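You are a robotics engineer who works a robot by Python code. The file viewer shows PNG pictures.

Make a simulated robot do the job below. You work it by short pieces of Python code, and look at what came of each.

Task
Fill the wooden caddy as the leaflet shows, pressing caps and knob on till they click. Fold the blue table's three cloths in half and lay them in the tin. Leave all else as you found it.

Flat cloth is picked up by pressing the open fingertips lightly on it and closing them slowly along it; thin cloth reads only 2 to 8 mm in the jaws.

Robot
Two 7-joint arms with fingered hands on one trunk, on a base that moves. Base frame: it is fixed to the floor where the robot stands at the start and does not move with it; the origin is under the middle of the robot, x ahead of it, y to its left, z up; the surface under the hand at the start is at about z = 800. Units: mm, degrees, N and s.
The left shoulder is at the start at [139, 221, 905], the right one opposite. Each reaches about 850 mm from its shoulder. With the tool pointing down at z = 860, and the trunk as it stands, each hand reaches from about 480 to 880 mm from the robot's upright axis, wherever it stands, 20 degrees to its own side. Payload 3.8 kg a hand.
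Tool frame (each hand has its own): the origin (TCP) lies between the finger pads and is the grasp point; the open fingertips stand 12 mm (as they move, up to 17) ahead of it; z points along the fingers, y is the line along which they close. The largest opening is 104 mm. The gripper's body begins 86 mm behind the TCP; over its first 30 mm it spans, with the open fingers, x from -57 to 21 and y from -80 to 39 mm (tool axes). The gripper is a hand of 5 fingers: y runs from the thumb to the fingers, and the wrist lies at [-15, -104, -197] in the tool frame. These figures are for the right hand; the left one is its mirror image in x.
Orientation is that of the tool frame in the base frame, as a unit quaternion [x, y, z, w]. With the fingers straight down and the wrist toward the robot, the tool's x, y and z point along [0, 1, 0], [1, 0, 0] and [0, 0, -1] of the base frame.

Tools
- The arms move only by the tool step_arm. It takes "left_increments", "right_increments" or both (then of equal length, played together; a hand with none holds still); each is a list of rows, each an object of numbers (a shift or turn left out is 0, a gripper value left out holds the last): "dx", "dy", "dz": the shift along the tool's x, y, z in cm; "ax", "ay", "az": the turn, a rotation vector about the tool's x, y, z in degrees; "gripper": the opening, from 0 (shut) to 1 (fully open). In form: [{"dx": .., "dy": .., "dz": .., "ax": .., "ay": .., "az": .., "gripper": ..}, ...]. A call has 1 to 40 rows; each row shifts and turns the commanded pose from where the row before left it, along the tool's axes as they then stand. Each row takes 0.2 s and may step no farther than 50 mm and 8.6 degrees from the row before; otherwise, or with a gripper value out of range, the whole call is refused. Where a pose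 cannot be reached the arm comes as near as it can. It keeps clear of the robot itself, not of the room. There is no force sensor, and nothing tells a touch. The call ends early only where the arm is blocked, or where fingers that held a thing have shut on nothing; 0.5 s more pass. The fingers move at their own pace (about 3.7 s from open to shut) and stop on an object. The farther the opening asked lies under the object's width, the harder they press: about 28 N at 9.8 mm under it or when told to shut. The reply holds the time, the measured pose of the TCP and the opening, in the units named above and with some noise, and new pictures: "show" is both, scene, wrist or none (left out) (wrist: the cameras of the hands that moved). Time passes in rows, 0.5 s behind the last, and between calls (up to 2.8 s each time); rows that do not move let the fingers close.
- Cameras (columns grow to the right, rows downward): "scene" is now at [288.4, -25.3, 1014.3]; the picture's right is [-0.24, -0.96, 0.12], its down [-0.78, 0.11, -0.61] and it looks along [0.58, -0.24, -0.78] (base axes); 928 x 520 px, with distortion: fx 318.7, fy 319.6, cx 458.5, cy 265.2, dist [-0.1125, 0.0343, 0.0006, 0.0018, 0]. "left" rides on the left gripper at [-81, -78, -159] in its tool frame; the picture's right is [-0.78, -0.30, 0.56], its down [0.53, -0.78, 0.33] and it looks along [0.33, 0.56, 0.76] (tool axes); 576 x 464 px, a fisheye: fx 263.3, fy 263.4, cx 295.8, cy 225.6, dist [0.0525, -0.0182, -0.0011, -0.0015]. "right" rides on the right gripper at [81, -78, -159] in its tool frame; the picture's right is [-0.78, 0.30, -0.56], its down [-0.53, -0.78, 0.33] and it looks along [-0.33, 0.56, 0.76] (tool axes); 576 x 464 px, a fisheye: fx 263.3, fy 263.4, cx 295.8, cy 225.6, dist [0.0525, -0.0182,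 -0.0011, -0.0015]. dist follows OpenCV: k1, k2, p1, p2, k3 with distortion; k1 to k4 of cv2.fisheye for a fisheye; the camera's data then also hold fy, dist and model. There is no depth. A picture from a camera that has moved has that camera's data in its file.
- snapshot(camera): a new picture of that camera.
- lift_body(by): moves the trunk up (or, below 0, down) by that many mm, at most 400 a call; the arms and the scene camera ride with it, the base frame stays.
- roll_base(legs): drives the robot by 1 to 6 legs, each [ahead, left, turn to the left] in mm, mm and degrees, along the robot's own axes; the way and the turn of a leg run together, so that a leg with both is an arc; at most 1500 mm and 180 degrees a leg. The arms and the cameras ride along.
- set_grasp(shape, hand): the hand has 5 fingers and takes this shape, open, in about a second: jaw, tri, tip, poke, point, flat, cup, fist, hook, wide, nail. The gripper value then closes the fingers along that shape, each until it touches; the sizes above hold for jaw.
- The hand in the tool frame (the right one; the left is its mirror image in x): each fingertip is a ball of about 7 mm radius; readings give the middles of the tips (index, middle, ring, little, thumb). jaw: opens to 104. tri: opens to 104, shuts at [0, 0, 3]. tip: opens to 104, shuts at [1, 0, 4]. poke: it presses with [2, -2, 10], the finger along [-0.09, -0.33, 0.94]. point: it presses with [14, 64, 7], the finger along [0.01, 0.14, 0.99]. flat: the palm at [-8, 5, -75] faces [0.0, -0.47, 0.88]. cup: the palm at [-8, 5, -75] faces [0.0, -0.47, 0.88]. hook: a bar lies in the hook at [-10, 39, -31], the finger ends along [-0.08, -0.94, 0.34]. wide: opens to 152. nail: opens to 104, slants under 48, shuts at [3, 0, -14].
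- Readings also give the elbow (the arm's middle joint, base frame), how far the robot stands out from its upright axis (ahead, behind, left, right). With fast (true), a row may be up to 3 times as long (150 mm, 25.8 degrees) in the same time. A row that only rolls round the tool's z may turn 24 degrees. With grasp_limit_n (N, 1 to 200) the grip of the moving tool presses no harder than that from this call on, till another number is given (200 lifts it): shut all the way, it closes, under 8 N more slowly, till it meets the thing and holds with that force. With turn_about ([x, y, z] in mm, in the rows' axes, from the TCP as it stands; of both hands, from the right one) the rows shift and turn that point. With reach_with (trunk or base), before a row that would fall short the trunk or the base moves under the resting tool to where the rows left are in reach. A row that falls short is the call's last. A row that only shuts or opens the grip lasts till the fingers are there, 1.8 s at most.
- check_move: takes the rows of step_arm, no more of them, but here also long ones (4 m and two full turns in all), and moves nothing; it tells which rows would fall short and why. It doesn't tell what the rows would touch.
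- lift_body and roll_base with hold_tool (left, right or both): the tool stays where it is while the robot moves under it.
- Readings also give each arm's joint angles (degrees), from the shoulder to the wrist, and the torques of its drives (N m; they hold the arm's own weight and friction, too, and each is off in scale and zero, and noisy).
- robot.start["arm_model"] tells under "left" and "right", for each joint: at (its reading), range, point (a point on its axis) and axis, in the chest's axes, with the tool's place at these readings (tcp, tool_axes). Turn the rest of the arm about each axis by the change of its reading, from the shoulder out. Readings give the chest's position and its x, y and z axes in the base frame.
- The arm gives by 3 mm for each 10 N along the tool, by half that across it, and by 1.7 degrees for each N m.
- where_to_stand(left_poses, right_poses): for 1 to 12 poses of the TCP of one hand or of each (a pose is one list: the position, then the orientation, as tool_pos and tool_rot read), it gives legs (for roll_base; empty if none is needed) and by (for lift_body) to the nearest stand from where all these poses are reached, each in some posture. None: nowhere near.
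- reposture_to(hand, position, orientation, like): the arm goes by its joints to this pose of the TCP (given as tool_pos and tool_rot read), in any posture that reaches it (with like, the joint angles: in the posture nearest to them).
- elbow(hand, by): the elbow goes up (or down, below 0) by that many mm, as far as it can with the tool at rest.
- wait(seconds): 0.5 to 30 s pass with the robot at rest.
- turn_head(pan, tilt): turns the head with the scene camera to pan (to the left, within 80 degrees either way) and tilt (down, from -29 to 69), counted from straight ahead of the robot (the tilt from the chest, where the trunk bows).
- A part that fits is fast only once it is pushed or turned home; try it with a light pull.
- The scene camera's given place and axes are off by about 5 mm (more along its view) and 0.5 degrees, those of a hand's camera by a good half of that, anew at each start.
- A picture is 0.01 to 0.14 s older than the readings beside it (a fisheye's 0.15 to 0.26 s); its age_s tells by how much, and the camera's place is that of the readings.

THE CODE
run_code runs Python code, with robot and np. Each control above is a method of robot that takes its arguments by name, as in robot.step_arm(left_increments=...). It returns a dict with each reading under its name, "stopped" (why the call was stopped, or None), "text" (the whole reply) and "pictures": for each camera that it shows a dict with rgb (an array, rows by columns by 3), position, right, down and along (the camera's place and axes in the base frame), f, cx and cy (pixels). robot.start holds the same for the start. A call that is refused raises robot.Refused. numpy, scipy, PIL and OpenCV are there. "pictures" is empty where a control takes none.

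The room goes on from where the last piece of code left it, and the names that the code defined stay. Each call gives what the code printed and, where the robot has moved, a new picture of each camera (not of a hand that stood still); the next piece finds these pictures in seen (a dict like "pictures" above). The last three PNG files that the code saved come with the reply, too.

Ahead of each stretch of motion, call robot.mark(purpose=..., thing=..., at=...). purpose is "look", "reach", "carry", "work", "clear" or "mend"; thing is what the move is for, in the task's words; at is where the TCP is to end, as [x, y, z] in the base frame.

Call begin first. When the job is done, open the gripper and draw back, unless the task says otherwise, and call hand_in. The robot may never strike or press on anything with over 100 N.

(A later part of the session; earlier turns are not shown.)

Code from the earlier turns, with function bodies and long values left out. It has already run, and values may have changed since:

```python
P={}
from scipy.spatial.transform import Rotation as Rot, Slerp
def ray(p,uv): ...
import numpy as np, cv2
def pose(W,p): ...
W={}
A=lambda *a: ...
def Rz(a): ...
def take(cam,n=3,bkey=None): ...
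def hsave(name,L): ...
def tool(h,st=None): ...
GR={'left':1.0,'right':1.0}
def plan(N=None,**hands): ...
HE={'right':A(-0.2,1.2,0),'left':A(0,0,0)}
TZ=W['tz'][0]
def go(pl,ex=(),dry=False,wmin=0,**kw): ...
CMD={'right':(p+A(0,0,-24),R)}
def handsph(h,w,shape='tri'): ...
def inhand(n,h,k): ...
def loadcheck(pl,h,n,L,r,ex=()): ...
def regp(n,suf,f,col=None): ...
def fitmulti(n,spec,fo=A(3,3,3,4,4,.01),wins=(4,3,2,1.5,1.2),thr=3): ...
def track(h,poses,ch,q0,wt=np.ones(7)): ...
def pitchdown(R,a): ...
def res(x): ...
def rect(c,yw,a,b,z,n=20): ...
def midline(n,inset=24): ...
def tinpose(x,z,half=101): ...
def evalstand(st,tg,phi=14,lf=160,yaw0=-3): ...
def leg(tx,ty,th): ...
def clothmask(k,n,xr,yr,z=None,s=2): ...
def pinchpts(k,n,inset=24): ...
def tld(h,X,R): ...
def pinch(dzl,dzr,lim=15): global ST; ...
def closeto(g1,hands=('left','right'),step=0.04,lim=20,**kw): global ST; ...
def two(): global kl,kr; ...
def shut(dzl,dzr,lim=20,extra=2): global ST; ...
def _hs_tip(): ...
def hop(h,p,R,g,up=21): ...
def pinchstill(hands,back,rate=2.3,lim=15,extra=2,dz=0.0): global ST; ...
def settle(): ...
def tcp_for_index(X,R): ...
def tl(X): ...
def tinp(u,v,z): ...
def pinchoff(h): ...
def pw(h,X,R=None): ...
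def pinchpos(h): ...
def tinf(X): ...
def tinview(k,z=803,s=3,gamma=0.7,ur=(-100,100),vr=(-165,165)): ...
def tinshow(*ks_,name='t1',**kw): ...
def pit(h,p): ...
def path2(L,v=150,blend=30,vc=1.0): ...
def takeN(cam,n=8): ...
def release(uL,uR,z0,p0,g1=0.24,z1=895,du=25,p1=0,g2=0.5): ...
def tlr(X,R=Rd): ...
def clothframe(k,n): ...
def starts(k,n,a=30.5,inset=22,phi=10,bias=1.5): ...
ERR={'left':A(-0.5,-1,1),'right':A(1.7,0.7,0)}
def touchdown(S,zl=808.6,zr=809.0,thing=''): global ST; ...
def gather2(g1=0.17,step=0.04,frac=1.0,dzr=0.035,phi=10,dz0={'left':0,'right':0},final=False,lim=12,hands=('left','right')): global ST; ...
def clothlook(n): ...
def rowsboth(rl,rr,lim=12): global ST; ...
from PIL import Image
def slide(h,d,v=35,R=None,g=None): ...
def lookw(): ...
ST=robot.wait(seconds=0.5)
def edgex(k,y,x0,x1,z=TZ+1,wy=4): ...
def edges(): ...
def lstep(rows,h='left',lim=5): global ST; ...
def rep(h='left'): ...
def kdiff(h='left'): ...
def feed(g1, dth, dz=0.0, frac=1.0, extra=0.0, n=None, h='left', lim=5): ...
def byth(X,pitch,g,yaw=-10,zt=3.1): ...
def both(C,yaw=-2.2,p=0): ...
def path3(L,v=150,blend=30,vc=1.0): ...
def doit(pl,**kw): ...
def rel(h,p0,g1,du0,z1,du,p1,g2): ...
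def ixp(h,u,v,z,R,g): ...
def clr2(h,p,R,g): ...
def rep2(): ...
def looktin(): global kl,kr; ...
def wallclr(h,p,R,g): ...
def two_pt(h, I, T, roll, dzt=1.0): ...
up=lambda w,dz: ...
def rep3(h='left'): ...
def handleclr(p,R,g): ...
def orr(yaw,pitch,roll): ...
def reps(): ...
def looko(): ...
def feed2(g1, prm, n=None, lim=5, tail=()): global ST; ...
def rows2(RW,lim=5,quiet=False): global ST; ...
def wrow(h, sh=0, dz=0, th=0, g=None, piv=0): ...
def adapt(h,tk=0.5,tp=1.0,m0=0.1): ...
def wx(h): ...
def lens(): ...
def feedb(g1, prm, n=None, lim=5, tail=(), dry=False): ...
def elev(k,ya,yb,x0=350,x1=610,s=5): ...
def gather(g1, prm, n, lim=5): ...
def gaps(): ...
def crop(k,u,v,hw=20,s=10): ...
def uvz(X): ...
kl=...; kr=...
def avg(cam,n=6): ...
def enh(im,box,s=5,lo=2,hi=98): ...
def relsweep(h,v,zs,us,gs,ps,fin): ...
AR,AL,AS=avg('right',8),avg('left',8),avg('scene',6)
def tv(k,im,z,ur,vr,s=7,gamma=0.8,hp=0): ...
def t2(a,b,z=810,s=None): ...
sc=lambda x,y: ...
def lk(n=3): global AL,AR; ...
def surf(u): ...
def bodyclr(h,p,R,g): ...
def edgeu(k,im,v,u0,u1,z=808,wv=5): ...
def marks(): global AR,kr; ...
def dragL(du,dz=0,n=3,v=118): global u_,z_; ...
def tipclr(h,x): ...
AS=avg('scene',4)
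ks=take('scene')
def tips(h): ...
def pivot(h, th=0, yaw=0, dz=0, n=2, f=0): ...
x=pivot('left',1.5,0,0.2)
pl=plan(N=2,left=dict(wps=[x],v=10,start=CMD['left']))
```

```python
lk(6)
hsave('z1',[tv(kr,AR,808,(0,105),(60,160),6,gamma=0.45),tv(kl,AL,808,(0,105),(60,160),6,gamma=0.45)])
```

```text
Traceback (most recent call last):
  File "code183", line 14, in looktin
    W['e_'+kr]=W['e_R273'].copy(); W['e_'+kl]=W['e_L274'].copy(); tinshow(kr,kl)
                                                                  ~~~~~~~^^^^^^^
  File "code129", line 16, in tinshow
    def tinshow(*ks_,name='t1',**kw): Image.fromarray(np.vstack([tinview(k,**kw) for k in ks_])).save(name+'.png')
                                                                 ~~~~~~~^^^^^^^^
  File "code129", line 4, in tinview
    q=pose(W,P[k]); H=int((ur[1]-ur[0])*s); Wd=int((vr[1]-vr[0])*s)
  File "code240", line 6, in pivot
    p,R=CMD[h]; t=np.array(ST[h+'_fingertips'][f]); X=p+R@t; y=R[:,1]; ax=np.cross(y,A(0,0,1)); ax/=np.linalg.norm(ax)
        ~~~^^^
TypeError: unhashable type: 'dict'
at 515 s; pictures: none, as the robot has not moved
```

```python
pivot_f=pivot
import linecache,dis
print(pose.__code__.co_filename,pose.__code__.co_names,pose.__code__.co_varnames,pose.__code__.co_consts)
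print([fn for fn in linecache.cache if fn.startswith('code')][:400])
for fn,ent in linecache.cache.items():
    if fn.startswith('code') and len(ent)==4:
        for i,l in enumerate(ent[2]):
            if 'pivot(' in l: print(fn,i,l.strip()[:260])
dis.dis(pose)
```

```text
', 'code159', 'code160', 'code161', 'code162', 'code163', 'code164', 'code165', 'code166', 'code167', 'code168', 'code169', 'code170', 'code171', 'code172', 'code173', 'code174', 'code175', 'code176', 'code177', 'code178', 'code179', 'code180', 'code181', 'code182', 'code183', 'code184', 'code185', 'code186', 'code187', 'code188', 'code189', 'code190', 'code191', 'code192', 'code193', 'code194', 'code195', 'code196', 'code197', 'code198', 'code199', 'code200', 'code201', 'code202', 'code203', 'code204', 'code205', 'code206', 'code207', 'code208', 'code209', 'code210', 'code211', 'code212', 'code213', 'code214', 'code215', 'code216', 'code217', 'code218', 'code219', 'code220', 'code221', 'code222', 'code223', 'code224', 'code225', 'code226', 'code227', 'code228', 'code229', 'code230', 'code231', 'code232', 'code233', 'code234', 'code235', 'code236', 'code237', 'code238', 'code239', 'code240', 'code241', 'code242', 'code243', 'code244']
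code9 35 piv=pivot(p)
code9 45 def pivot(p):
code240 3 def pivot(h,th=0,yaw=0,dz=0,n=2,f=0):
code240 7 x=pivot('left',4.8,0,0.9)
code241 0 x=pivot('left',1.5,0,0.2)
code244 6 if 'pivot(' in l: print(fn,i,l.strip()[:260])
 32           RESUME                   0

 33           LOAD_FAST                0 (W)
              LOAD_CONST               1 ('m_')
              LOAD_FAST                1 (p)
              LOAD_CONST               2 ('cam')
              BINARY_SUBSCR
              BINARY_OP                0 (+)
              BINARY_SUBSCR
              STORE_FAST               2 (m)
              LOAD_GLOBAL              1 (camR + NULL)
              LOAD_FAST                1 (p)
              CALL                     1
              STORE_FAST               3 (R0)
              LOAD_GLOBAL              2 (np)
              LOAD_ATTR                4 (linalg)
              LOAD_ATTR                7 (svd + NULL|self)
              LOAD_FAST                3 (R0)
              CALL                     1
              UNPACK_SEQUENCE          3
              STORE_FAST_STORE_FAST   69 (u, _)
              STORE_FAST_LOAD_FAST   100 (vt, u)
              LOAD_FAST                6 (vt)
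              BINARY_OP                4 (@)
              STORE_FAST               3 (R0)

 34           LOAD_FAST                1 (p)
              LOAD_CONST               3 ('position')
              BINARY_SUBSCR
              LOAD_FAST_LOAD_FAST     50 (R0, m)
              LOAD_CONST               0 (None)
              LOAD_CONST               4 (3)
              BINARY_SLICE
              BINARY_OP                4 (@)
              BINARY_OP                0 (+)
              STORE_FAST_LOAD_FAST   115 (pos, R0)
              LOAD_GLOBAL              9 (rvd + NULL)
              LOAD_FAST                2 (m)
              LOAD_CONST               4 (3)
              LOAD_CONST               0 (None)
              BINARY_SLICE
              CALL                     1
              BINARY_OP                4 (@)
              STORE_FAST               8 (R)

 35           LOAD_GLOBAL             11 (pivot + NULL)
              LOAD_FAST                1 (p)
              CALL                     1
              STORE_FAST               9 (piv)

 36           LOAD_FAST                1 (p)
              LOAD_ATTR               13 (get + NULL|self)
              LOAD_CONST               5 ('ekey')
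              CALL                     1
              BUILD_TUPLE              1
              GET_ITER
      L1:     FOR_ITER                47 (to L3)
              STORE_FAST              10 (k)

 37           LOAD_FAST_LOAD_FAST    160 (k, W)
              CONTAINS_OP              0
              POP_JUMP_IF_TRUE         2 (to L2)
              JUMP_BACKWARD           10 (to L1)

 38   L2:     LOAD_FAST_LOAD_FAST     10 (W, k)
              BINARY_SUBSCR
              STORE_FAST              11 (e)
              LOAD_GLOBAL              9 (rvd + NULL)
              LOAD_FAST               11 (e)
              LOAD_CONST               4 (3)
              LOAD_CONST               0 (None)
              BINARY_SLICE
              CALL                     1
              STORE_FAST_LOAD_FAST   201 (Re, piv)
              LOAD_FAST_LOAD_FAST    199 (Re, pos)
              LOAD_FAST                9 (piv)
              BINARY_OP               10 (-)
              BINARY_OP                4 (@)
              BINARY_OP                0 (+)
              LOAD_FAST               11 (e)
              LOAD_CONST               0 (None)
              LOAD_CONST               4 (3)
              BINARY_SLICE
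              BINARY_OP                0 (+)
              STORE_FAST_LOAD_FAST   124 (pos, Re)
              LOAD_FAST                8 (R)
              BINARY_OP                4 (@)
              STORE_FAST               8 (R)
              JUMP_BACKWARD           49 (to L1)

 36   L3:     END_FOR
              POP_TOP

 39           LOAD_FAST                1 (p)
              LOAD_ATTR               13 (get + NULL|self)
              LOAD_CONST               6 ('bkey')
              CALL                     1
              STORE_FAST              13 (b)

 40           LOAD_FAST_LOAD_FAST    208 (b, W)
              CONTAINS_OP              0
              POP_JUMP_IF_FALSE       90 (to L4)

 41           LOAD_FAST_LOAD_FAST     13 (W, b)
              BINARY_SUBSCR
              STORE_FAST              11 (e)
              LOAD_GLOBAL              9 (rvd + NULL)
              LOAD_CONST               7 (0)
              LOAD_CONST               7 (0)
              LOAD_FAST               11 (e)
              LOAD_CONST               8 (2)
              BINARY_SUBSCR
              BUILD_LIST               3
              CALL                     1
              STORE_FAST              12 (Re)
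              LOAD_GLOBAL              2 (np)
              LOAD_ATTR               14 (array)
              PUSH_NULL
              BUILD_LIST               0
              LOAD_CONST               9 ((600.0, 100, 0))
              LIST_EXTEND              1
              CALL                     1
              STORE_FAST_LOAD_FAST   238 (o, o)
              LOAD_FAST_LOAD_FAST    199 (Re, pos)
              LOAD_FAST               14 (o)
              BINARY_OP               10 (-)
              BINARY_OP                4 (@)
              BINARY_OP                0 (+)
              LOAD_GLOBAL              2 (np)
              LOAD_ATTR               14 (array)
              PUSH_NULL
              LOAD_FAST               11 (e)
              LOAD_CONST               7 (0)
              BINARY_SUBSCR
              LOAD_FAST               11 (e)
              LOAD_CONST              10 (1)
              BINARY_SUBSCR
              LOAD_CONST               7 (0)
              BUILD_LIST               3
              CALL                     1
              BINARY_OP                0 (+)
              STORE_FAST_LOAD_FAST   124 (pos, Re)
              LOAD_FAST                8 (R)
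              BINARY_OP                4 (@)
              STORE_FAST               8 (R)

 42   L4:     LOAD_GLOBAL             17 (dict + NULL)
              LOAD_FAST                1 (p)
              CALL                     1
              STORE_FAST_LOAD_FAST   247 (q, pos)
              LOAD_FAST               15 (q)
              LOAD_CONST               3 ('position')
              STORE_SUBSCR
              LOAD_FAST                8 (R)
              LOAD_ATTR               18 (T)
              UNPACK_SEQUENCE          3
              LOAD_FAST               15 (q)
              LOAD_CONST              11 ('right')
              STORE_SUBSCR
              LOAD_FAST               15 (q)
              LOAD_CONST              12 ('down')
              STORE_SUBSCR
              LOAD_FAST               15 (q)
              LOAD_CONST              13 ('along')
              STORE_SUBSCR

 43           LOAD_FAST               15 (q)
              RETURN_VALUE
at 515 s; pictures: none, as the robot has not moved
```

```python
ln=linecache.cache['code9'][2]; j=46
while j<len(ln) and ln[j].startswith((' ','\t')): j+=1
src=''.join(ln[45:j]); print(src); exec(src)
lk(6)
hsave('z1',[tv(kr,AR,808,(0,105),(60,160),6,gamma=0.45),tv(kl,AL,808,(0,105),(60,160),6,gamma=0.45)])
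```

```text
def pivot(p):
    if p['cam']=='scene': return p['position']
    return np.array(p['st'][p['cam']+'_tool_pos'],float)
at 515 s; pictures: t1.png, z1.png
```

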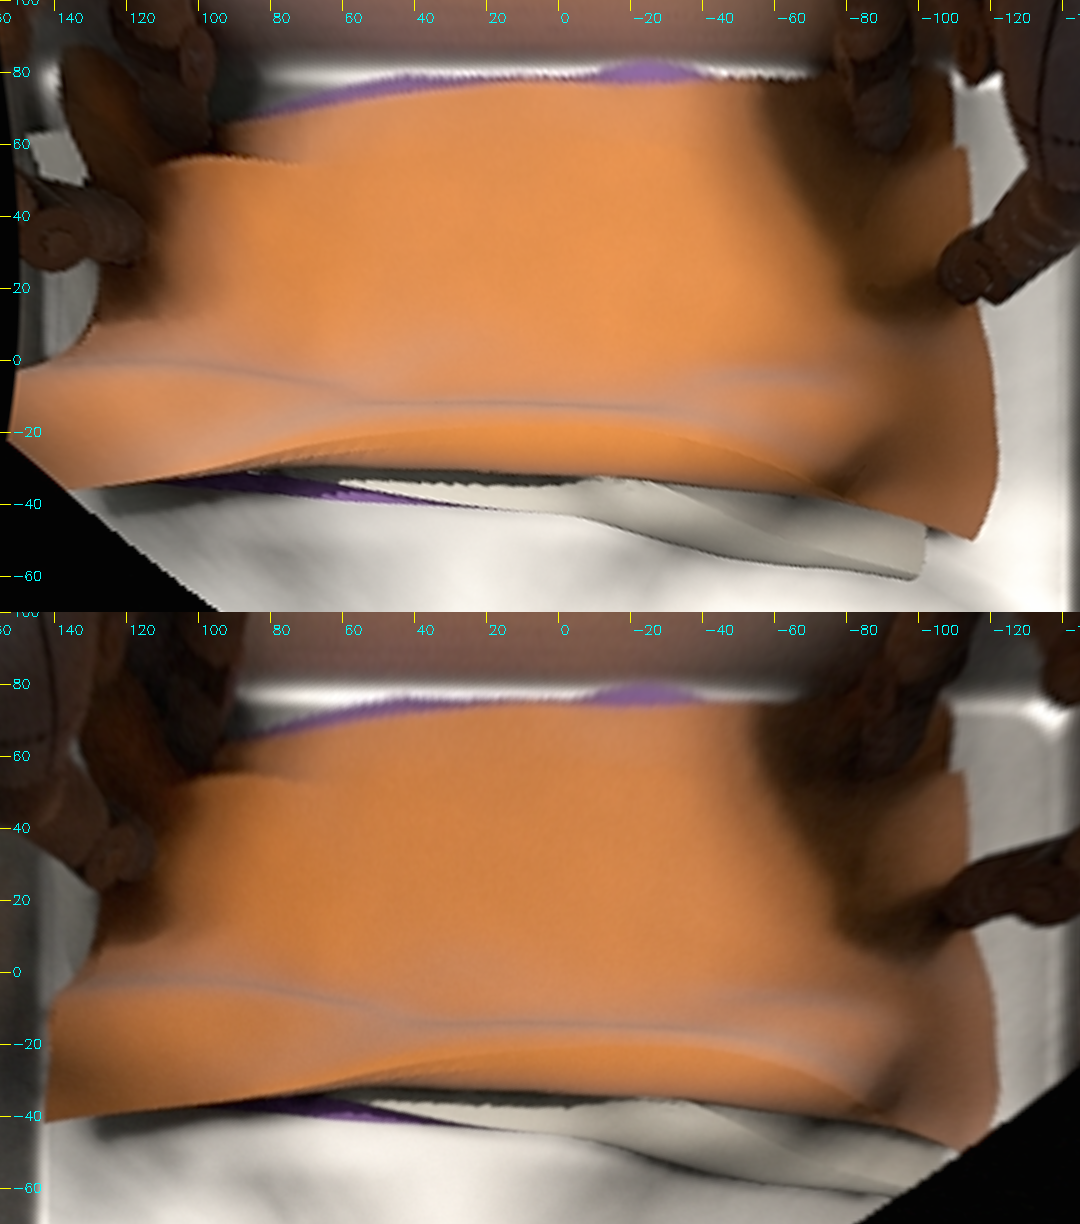

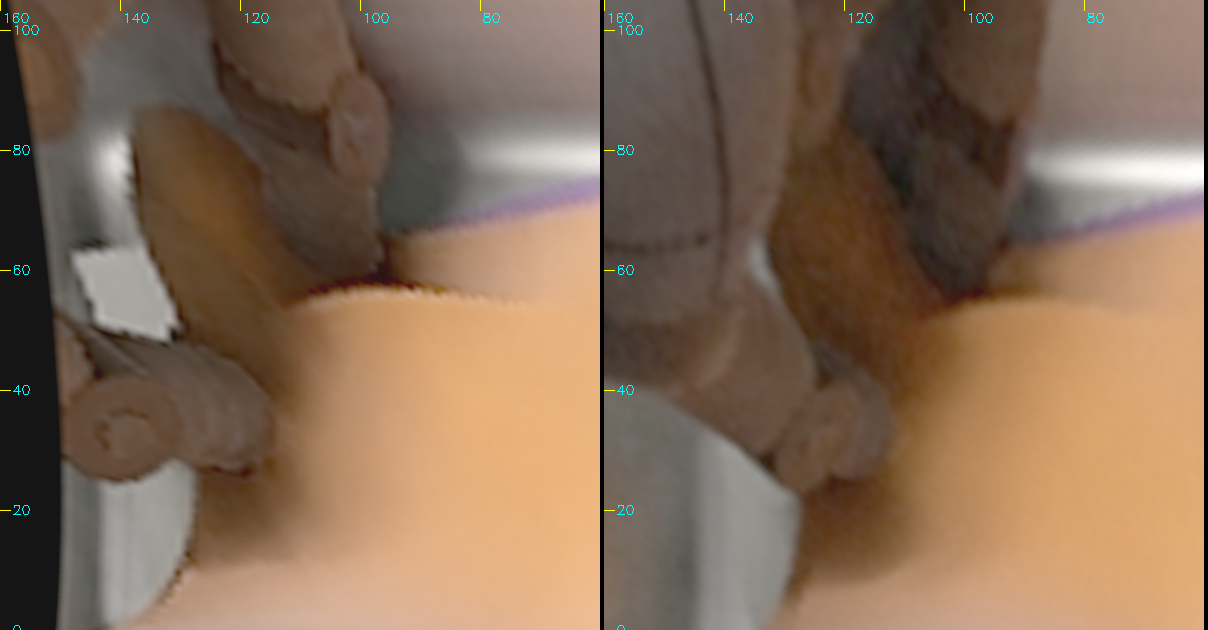

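```python
RS2=orr(-18,-6,0); gS=0.06
pL,RL=CMD['left']; pR,RR=CMD['right']
RO=orr(0,12,0)
wl=[(pivot_f('left',5,0,-1.0,f=4)[0],pivot_f('left',5,0,-1.0,f=4)[1],0.29),(pL+A(-6,0,26),RL,0.29),ixp('left',-44,25,78,RS2,gS)]
wr=[(pR+A(-1,0,7),RR,0.3),(pR+A(-10,-2,34),RR,0.3),(tld('right',tinp(-40,-160,975),RO),RO,0.4)]
pl=plan(left=dict(wps=wl,v=[14,50,90],blend=[1,10],start=CMD['left']),right=dict(wps=wr,v=[16,60,150],blend=[1,10],start=CMD['right']))
print(go(pl,ex=('table',),dry=True))
for h in pl: print([wallclr(h,p,R,g) for p,R,g in pl[h][1][:9]])
```

```text
left 13 rows; near: {'tin': (-1.9, 'index', 0)}
  right 13 rows; near: {'tin': (-1.3, 'index', 0)}
  hand-hand (19, 6)
True
[{'back': (11.0, 'index'), 'left': (19.1, 'thumb')}, {'back': (12.3, 'index'), 'left': (18.7, 'thumb')}, {'back': (14.3, 'index'), 'left': (19.1, 'thumb')}, {'back': (18.1, 'index')}, {}, {}, {}, {}, {}]
[{'back': (12.2, 'index')}, {'back': (12.7, 'index')}, {'back': (13.5, 'index')}, {'back': (15.9, 'index')}, {}, {}, {}, {}, {}]
at 515 s; pictures: scene
```

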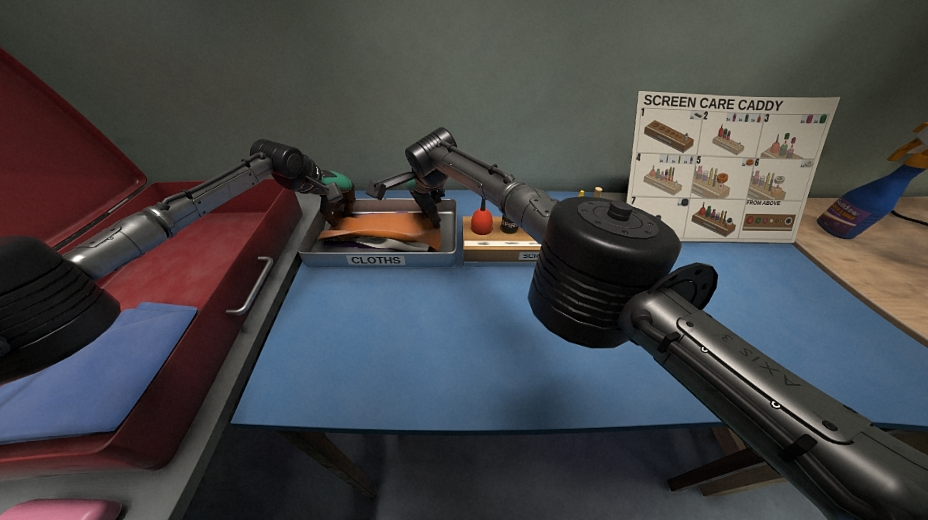

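```python
robot.mark(purpose='reach',thing='orange cloth',at=list(wl[-1][0].round(0)))
doit(pl,grasp_limit_n=5); print(tips('left')); lk(6)
AS=avg('scene',4); ks=take('scene'); W['e_'+ks]=W['e_S267'].copy()
hsave('h2',[cv2.resize((255*(AS[170:280,290:470]/255.)**0.65).astype(np.uint8),None,fx=6,fy=6,interpolation=cv2.INTER_CUBIC)])
Image.fromarray(np.vstack([tv(k,im,808,(20,100),(-125,145),4,hp=25) for k,im in((kr,AR),(kl,AL))])).save('z2.png')
```

```text
left 13 rows; near: {'tin': (-1.9, 'index', 0)}
  right 13 rows; near: {'tin': (-1.3, 'index', 0)}
  hand-hand (19, 6)
  left miss [ 0.02  0.27 -1.18] [ 0.08 -0.19 -0.17]
  right miss [ 0.62 -0.13  0.37] [-0.09 -0.09  0.07]
  left [647.2 532.3 882.2] w 8.0 q [88.6, 45.3, -76.0, 87.6, 67.4, -66.9, 27.3] elb [313.1, 773.9, 1066.1]
  right [650.2 339.9 975.7] w 41.3 q [99.1, 25.4, -81.5, 92.2, 44.2, -76.4, 66.6] elb [338.9, 44.0, 1103.1]
  t 517.8 stopped None chest [36.5, 376.6, 1114.0]
[array([-44.3 ,  23.6 ,  76.94]), array([-64.6 ,  31.8 ,  79.94])]
at 518 s; pictures: scene, right, left, t1.png, h2.png, z2.png
```

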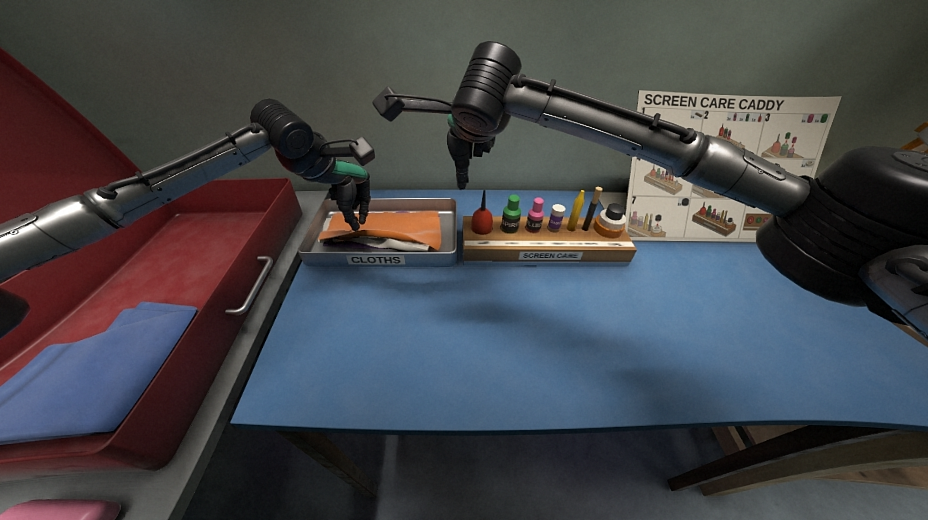

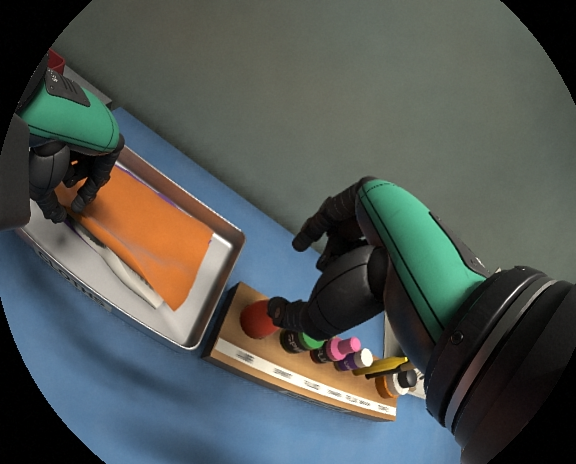

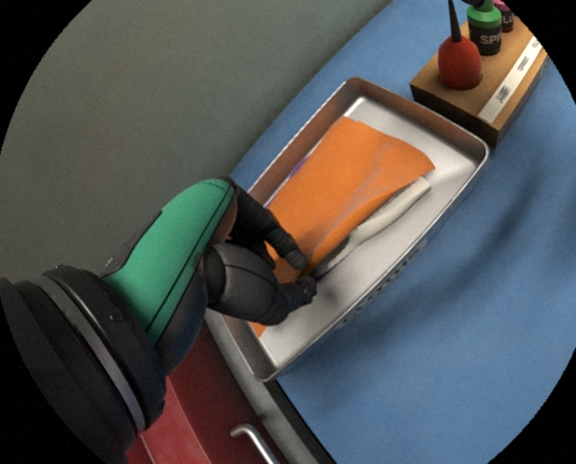

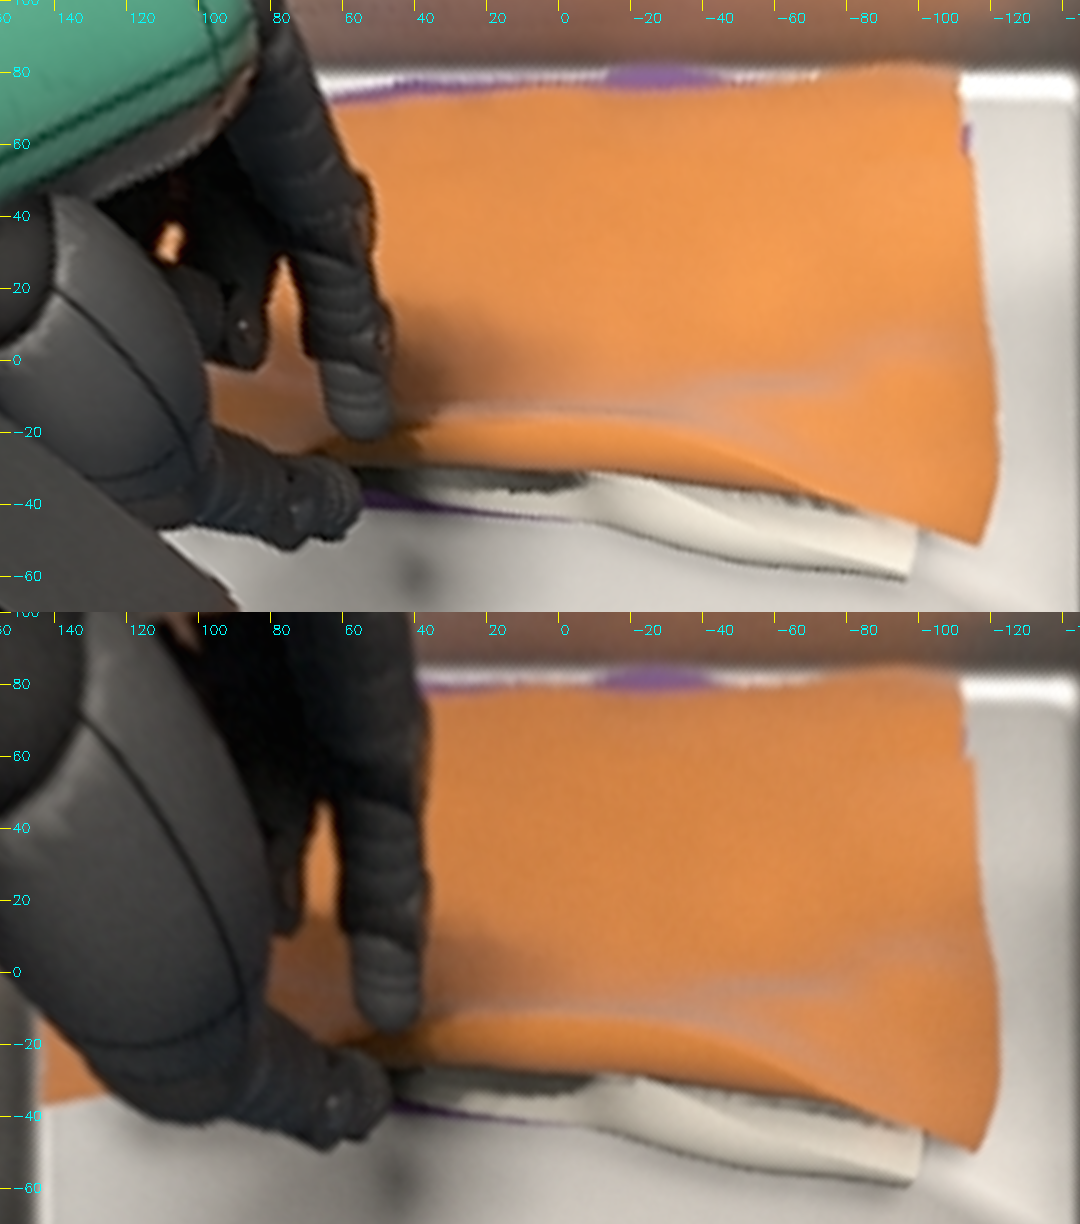

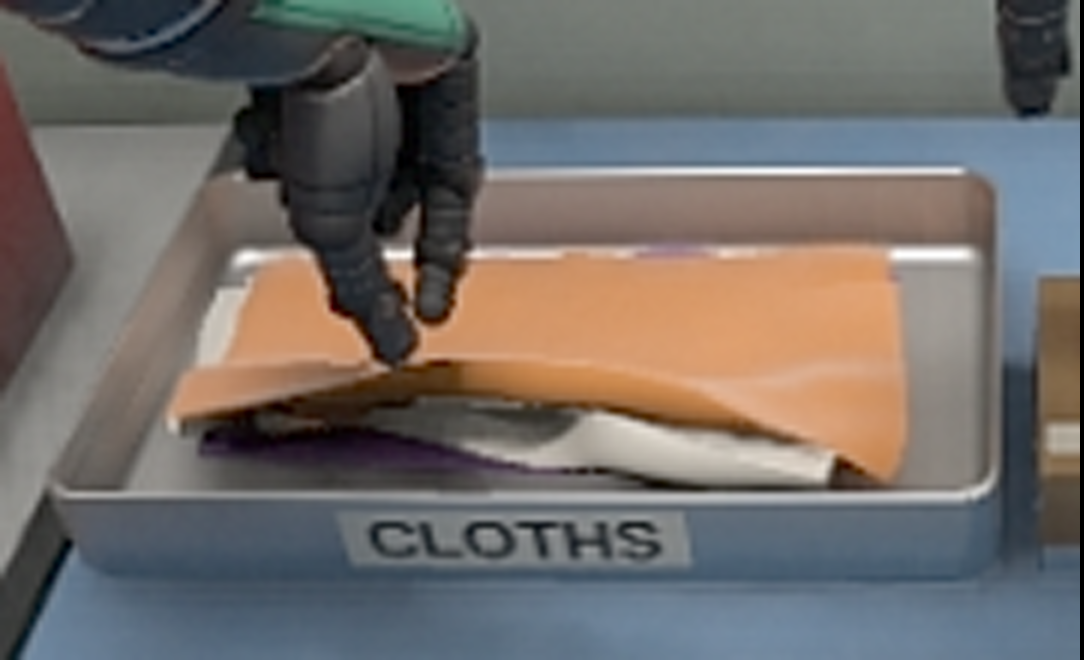

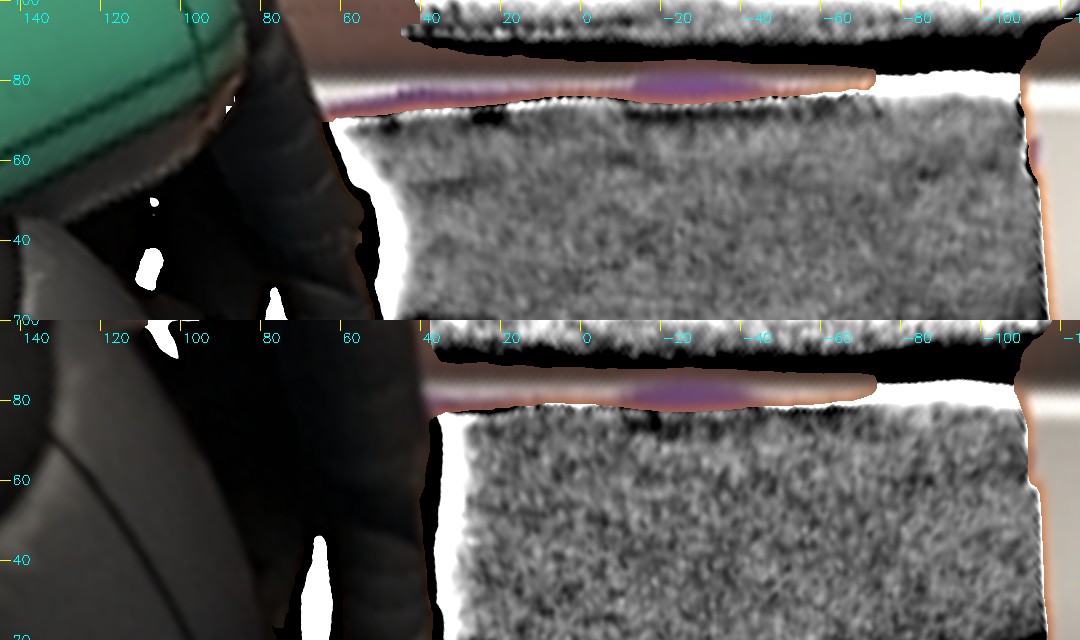

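```python
qr,ql,qs=[pose(W,P[k]) for k in(kr,kl,ks)]
C=[uvz(q['position']) for q in(qr,ql,qs)]; print(C)
def sapp(x,y):
    d=ray(qs,np.array([290+x/6-0.42,170+y/6-0.42]))[0]; c=qs['position']; return uvz(c+d*(808-c[2])/d[2])
def fit(ur,ul,xy):
    us=sapp(*xy); M=[];b=[]
    for c,ua in zip(C,(ur,ul,us[0])):
        k=(ua-c[0])/(c[2]-808); M.append([1,k]); b.append(ua)
    s=np.linalg.lstsq(np.array(M),np.array(b),rcond=None); return s[0].round(1),us,np.round(np.array(M)@s[0]-b,1)
print('lower edge',fit(-30.5,-28,(490,398))); print('crest',fit(-15.5,-12,(490,361))); print('white lip',fit(-36.5,-34,(500,447)))
```

```text
[array([-156.5,  -82.8, 1115.6]), array([-136.3,  -30.7, 1049.2]), array([-519. , -151.4, 1240.5])]
lower edge (array([-42. ,  29.6]), array([ -7. ,  26.2, 808. ]), array([ 0.7, -0.7,  0. ]))
crest (array([-31.7,  36.7]), array([ 13.5,  30.1, 808. ]), array([ 0.7, -0.7,  0.1]))
white lip (array([-36.7,   3.4]), array([-32.9,  17.8, 808. ]), array([ 1.2, -1.2,  0.1]))
at 518 s; pictures: none, as the robot has not moved
```

```python
RF=orr(-8,12,0)
wl=[ixp('left',u,15,z,RS2,gS) for u,z in((-47,47),(-32,40),(-15,35),(2,28),(20,21.5),(50,20.5),(51,44))]+[(tld('left',tinp(-45,125,965),RF),RF,0.4)]
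pl=plan(left=dict(wps=wl,v=[60,35,35,35,35,40,60,140],blend=[4,3,3,3,3,2,10],start=CMD['left']))
print([wallclr('left',p,R,g) for p,R,g in pl['left'][1] if wallclr('left',p,R,g)])
if go(pl,ex=('table',),dry=True):
    robot.mark(purpose='work',thing='orange cloth',at=list(wl[5][0].round(0)))
    doit(pl,grasp_limit_n=5); lk(8)
    AS=avg('scene',4); ks=take('scene'); W['e_'+ks]=W['e_S267'].copy()
    hsave('h2',[cv2.resize((255*(AS[170:280,290:470]/255.)**0.65).astype(np.uint8),None,fx=6,fy=6,interpolation=cv2.INTER_CUBIC)])
    Image.fromarray(np.vstack([tv(k,im,808,(20,100),(-125,145),4,hp=25) for k,im in((kr,AR),(kl,AL))])).save('z2.png')
```

```text
[{'front': (16.8, 'thumb')}, {'front': (19.5, 'thumb')}, {'back': (16.8, 'middle')}]
  left 28 rows; near: {'tin': (8.6, 'middle', 17)}
  hand-hand (48, 0)
  left 28 rows; near: {'tin': (8.6, 'middle', 17)}
  hand-hand (48, 0)
  left miss [-0.43  0.6  -2.  ] [ 0.27 -0.14 -0.04]
  left [657.9 629.7 963.8] w 41.3 q [89.1, 64.3, -71.2, 101.2, 59.7, -57.2, 36.0] elb [244.2, 841.1, 1085.0]
  t 523.8 stopped None chest [36.4, 376.5, 1114.2]
at 524 s; pictures: scene, left, t1.png, h2.png, z2.png
```

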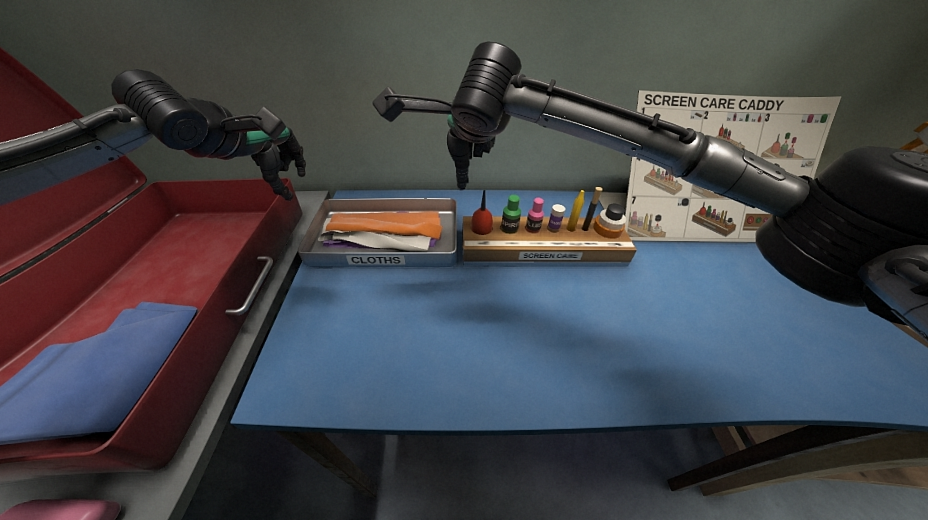

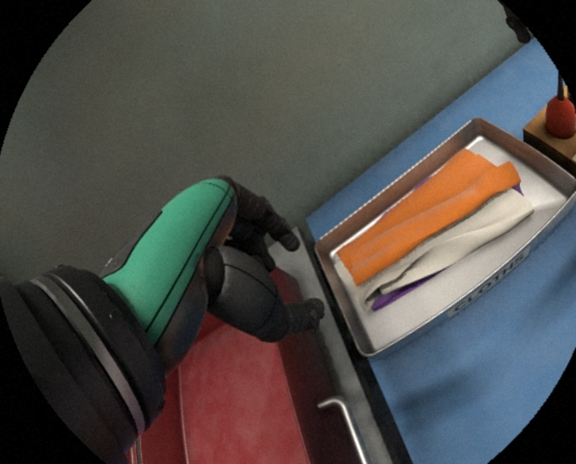

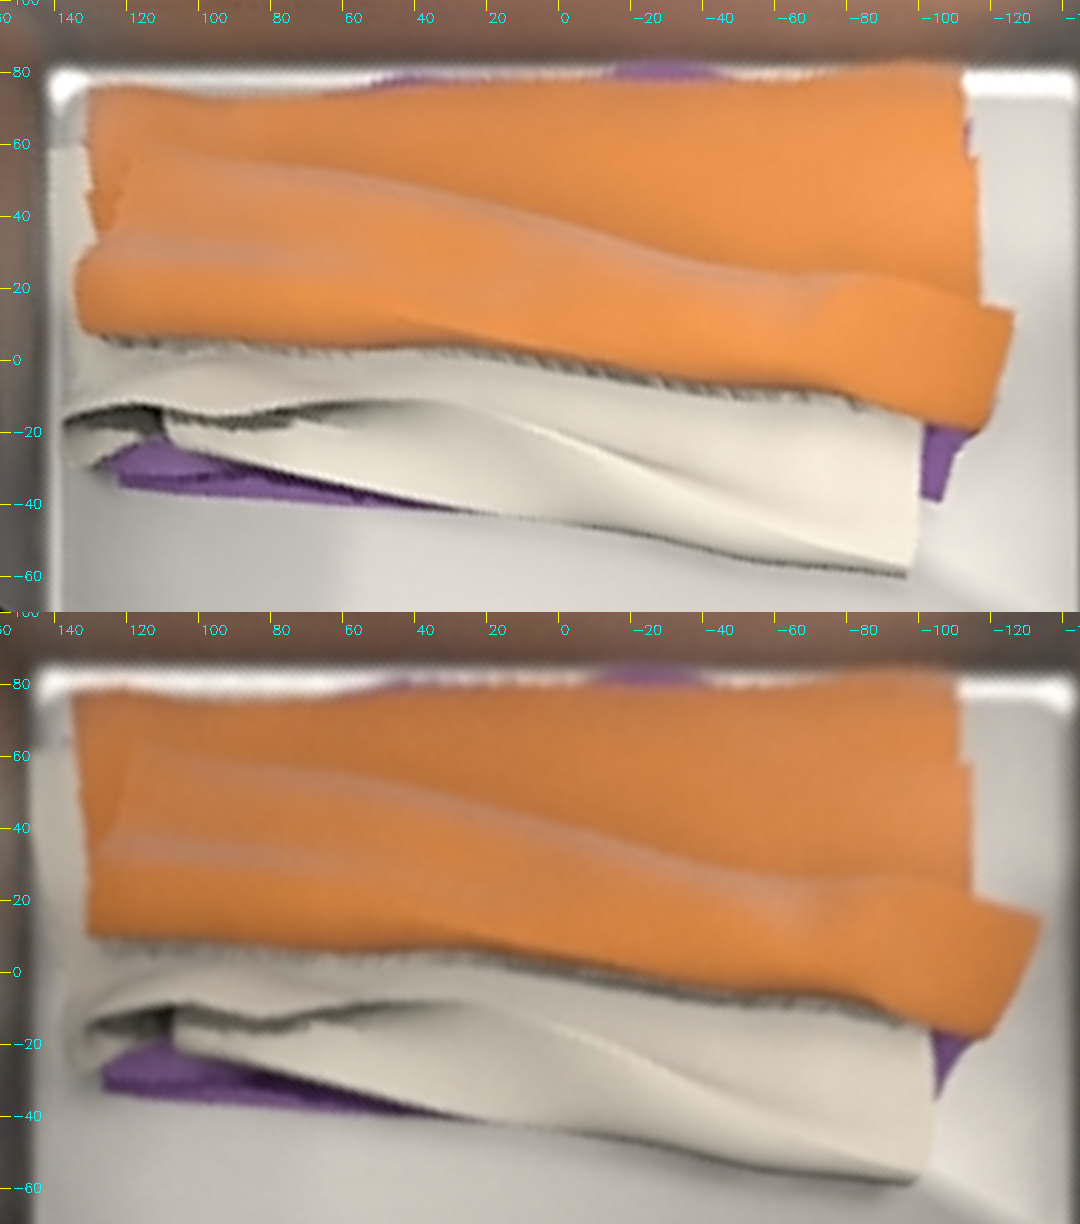

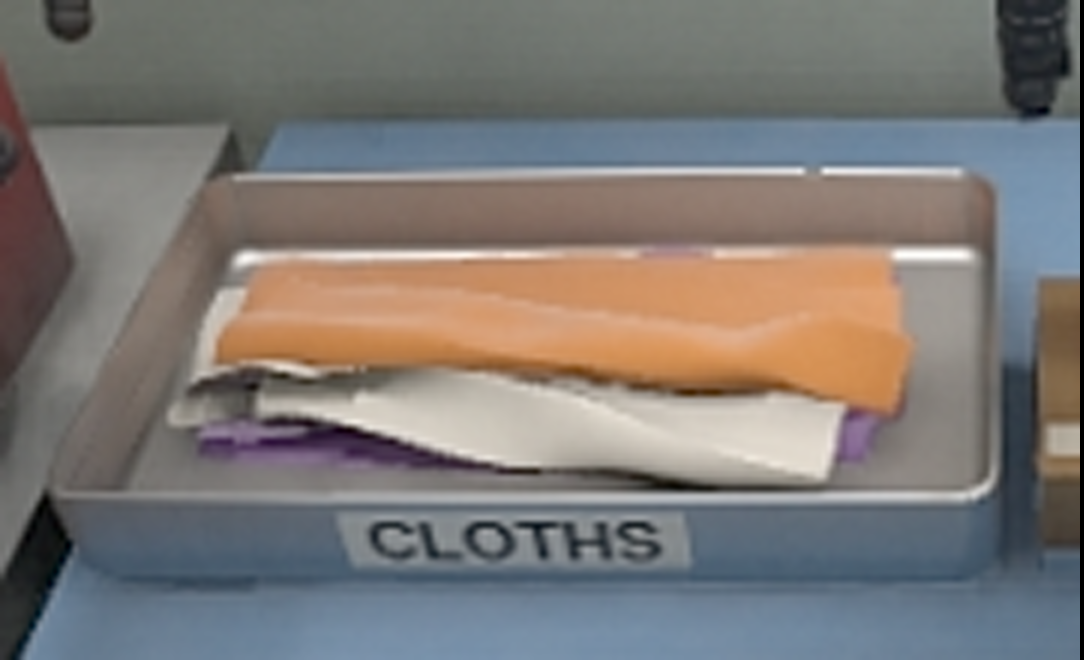

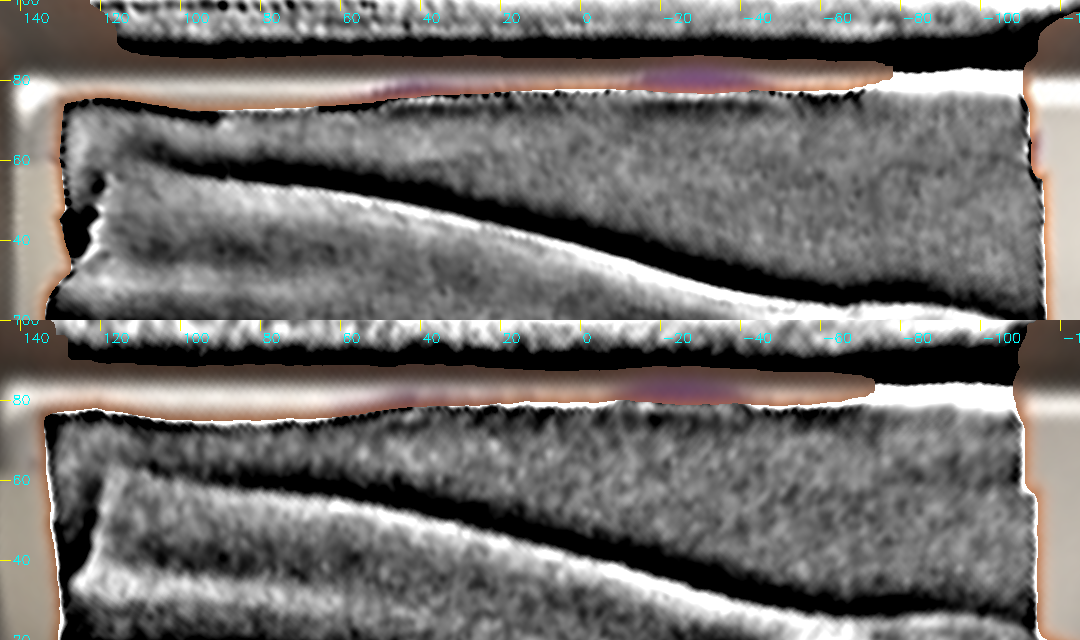

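```python
qr,ql,qs=[pose(W,P[k]) for k in(kr,kl,ks)]
C=[uvz(q['position']) for q in(qr,ql,qs)]; print(C)
hsave('z1',[tv(kr,AR,808,(-50,90),(90,155),6,gamma=1.0),tv(kl,AL,808,(-50,90),(90,155),6,gamma=1.0),tv(kr,AR,808,(-50,90),(-140,-75),6,gamma=1.0),tv(kl,AL,808,(-50,90),(-140,-75),6,gamma=1.0)])
hsave('z2',[tv(ks,AS,808,(-70,100),(-150,160),4,gamma=0.9)])
```

```text
[array([-156.4,  -82.8, 1115.4]), array([-165.1,   58.1, 1103.1]), array([-519.1, -151.5, 1240.8])]
at 524 s; pictures: z1.png, z2.png
```

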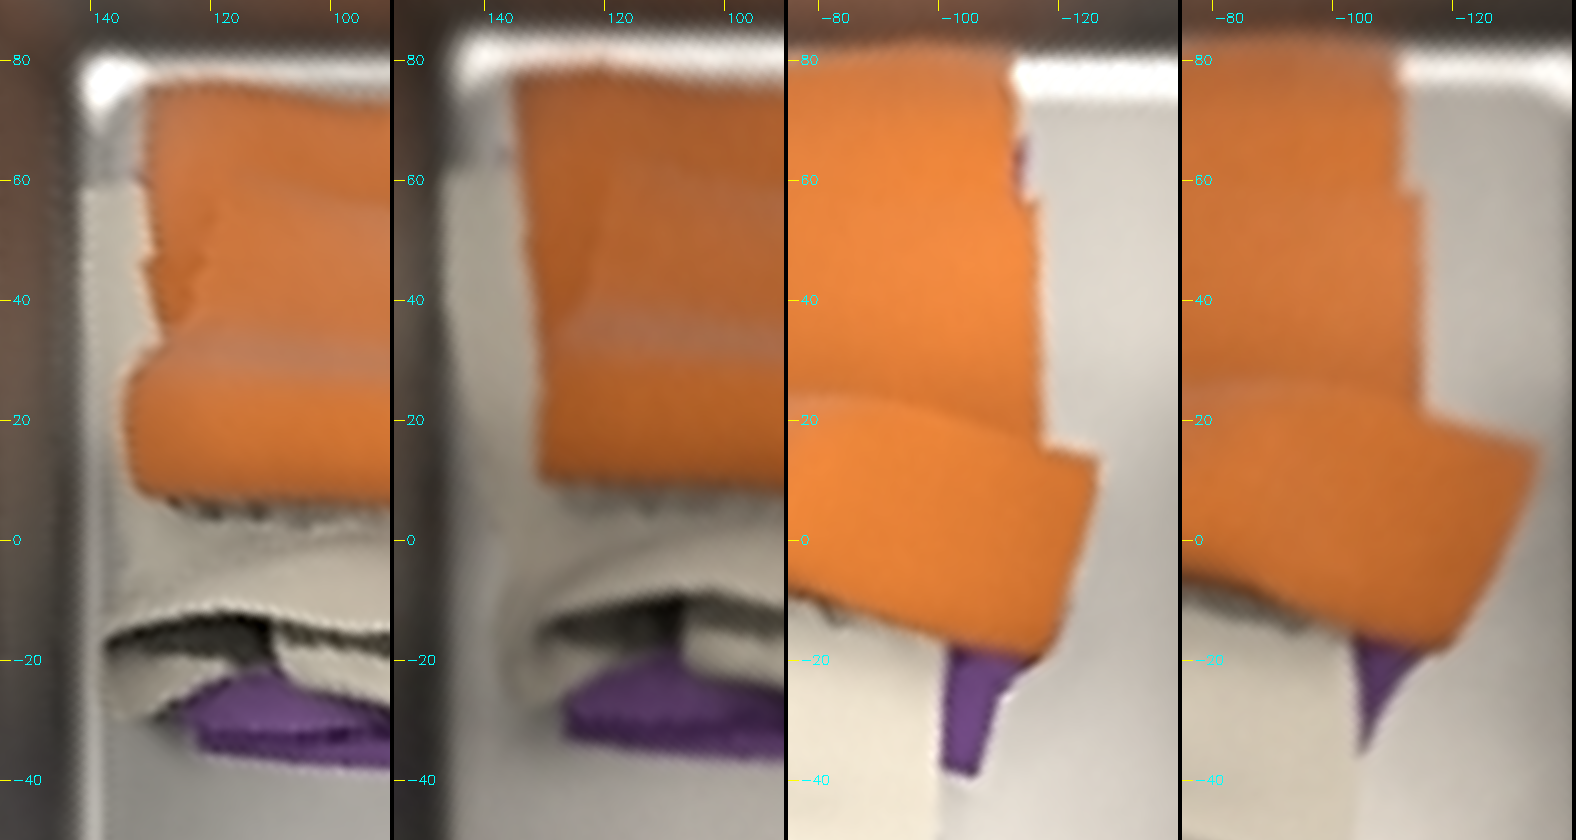

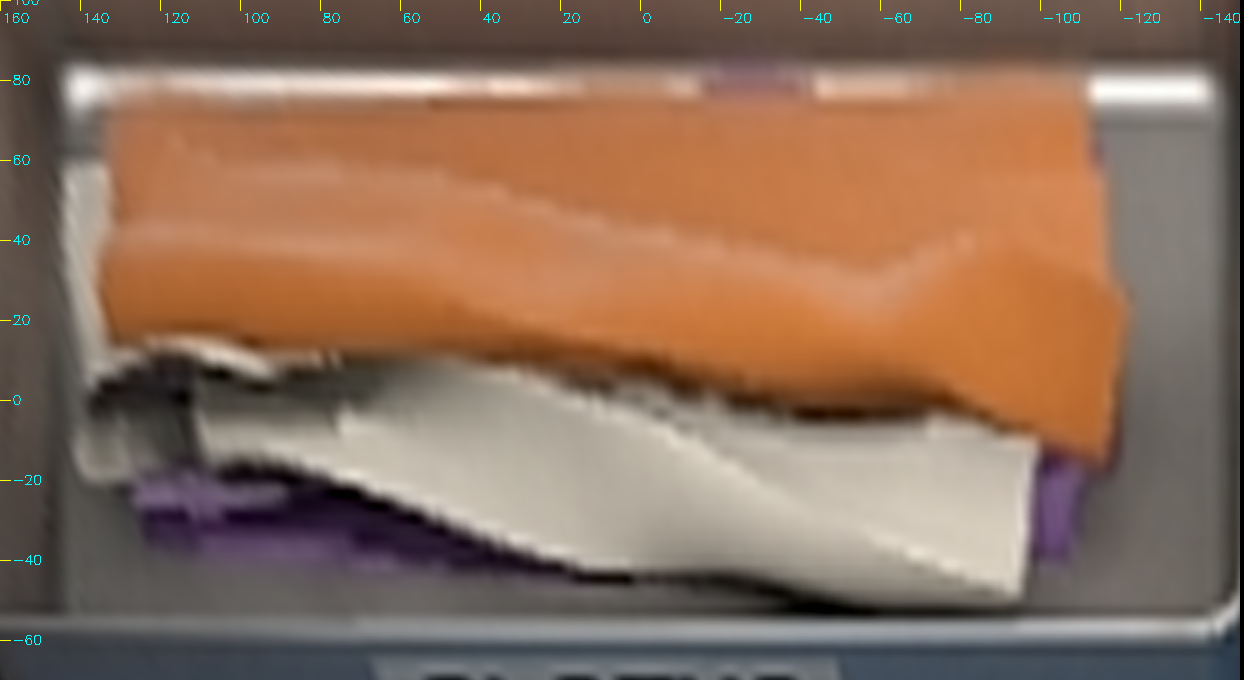

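```python
def tp2(h,I,T,roll=0): return two_pt(h,I,T,roll)
wl=[tp2('left',(58,96,75),(-20,110,84)),tp2('left',(63,96,22),(-15,110,35)),tp2('left',(32,100,22.5),(-15,108,34)),tp2('left',(13,102,28),(-15,107,34))]
wr=[tp2('right',(32,-90,80),(-28,-97,82)),tp2('right',(34,-88,22),(-27,-95,24)),tp2('right',(23,-89,22.5),(-20,-94,24)),tp2('right',(13,-90,24),(-15,-93.5,24.5))]
for h,w in(('left',wl),('right',wr)):
    for x in w: print(h,round(x[2],2),'pitch',round(np.degrees(np.arcsin(x[1][2,1])),1),wallclr(h,*x))
pl=plan(left=dict(wps=wl[:2],v=[130,60],blend=[15],start=CMD['left']),right=dict(wps=wr[:2],v=[130,60],blend=[15],start=CMD['right']))
print(go(pl,ex=('table',),dry=True))
pl2=plan(N=24,left=dict(wps=wl,v=60,start=CMD['left']),right=dict(wps=wr,v=60,start=CMD['right'])); print(go(pl2,ex=('table',),dry=True))
```

```text
left 0.62 pitch -5.8 {}
left 0.63 pitch -8.6 {'back': (7.4, 'index')}
left 0.33 pitch -12.4 {}
left 0.13 pitch -9.9 {}
right 0.44 pitch -0.9 {}
right 0.45 pitch -0.9 {}
right 0.27 pitch -0.7 {}
right 0.12 pitch 1.0 {}
  left 12 rows; near: {'tin': (1.5, 'middle', 11)}
  right 12 rows; near: {'tin': (10.0, 'middle', 11)}
  hand-hand (29, 6)
True
  left 24 rows; near: {'tin': (5.7, 'middle', 13)}
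  right 24 rows; near: {'tin': (10.4, 'middle', 18)}
  hand-hand (31, 15)
True
at 524 s; pictures: scene
```

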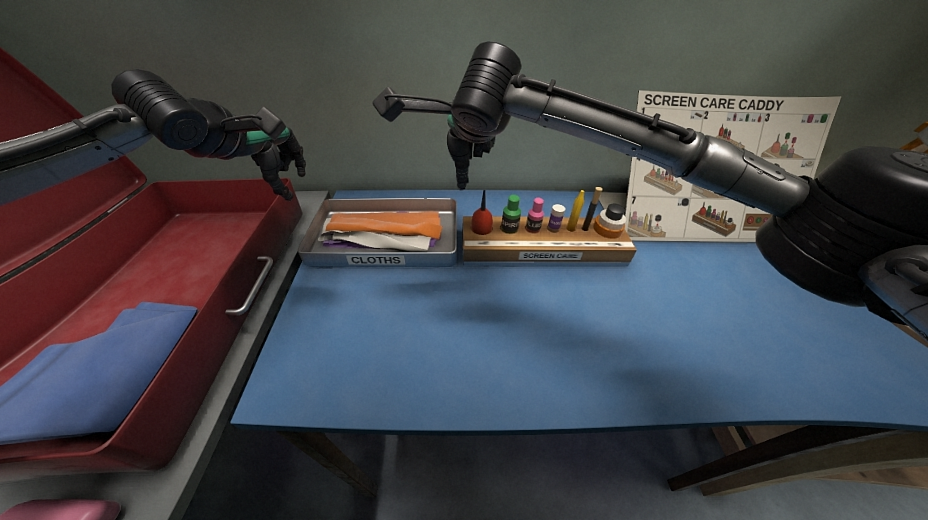

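```python
robot.mark(purpose='mend',thing='orange cloth',at=list(wl[1][0].round(0)))
doit(pl,grasp_limit_n=5); print(tips('left'),tips('right')); lk(3)
def pair(name='h1',g=0.6): hsave(name,[cv2.resize((255*(np.clip(im,0,255)/255.)**g).astype(np.uint8),None,fx=1.7,fy=1.7,interpolation=cv2.INTER_CUBIC) for im in(AR[0:400,0:420],AL[0:400,156:576])])
pair()
```

```text
left 12 rows; near: {'tin': (1.5, 'middle', 11)}
  right 12 rows; near: {'tin': (10.0, 'middle', 11)}
  hand-hand (29, 6)
  left miss [ 0.31  0.95 -1.47] [ 0.17 -0.29 -0.18]
  right miss [ 0.48 -0.95 -0.72] [-0.29  0.03  0.11]
  left [729.  605.  830.7] w 63.7 q [86.6, 33.6, -73.9, 53.6, 71.1, -61.2, 9.2] elb [341.9, 724.0, 1051.9]
  right [696.9 405.7 826.1] w 45.1 q [88.9, 1.9, -84.3, 51.9, 50.1, -61.8, 50.6] elb [353.9, 162.1, 1050.1]
  t 526.5 stopped None chest [36.1, 376.5, 1114.7]
[array([62.5 , 97.7 , 21.64]), array([-13.9 , 111.4 ,  33.34])] [array([ 34.5 , -88.8 ,  21.74]), array([-25.8 , -95.3 ,  23.14])]
at 527 s; pictures: scene, right, left, t1.png, h1.png
```

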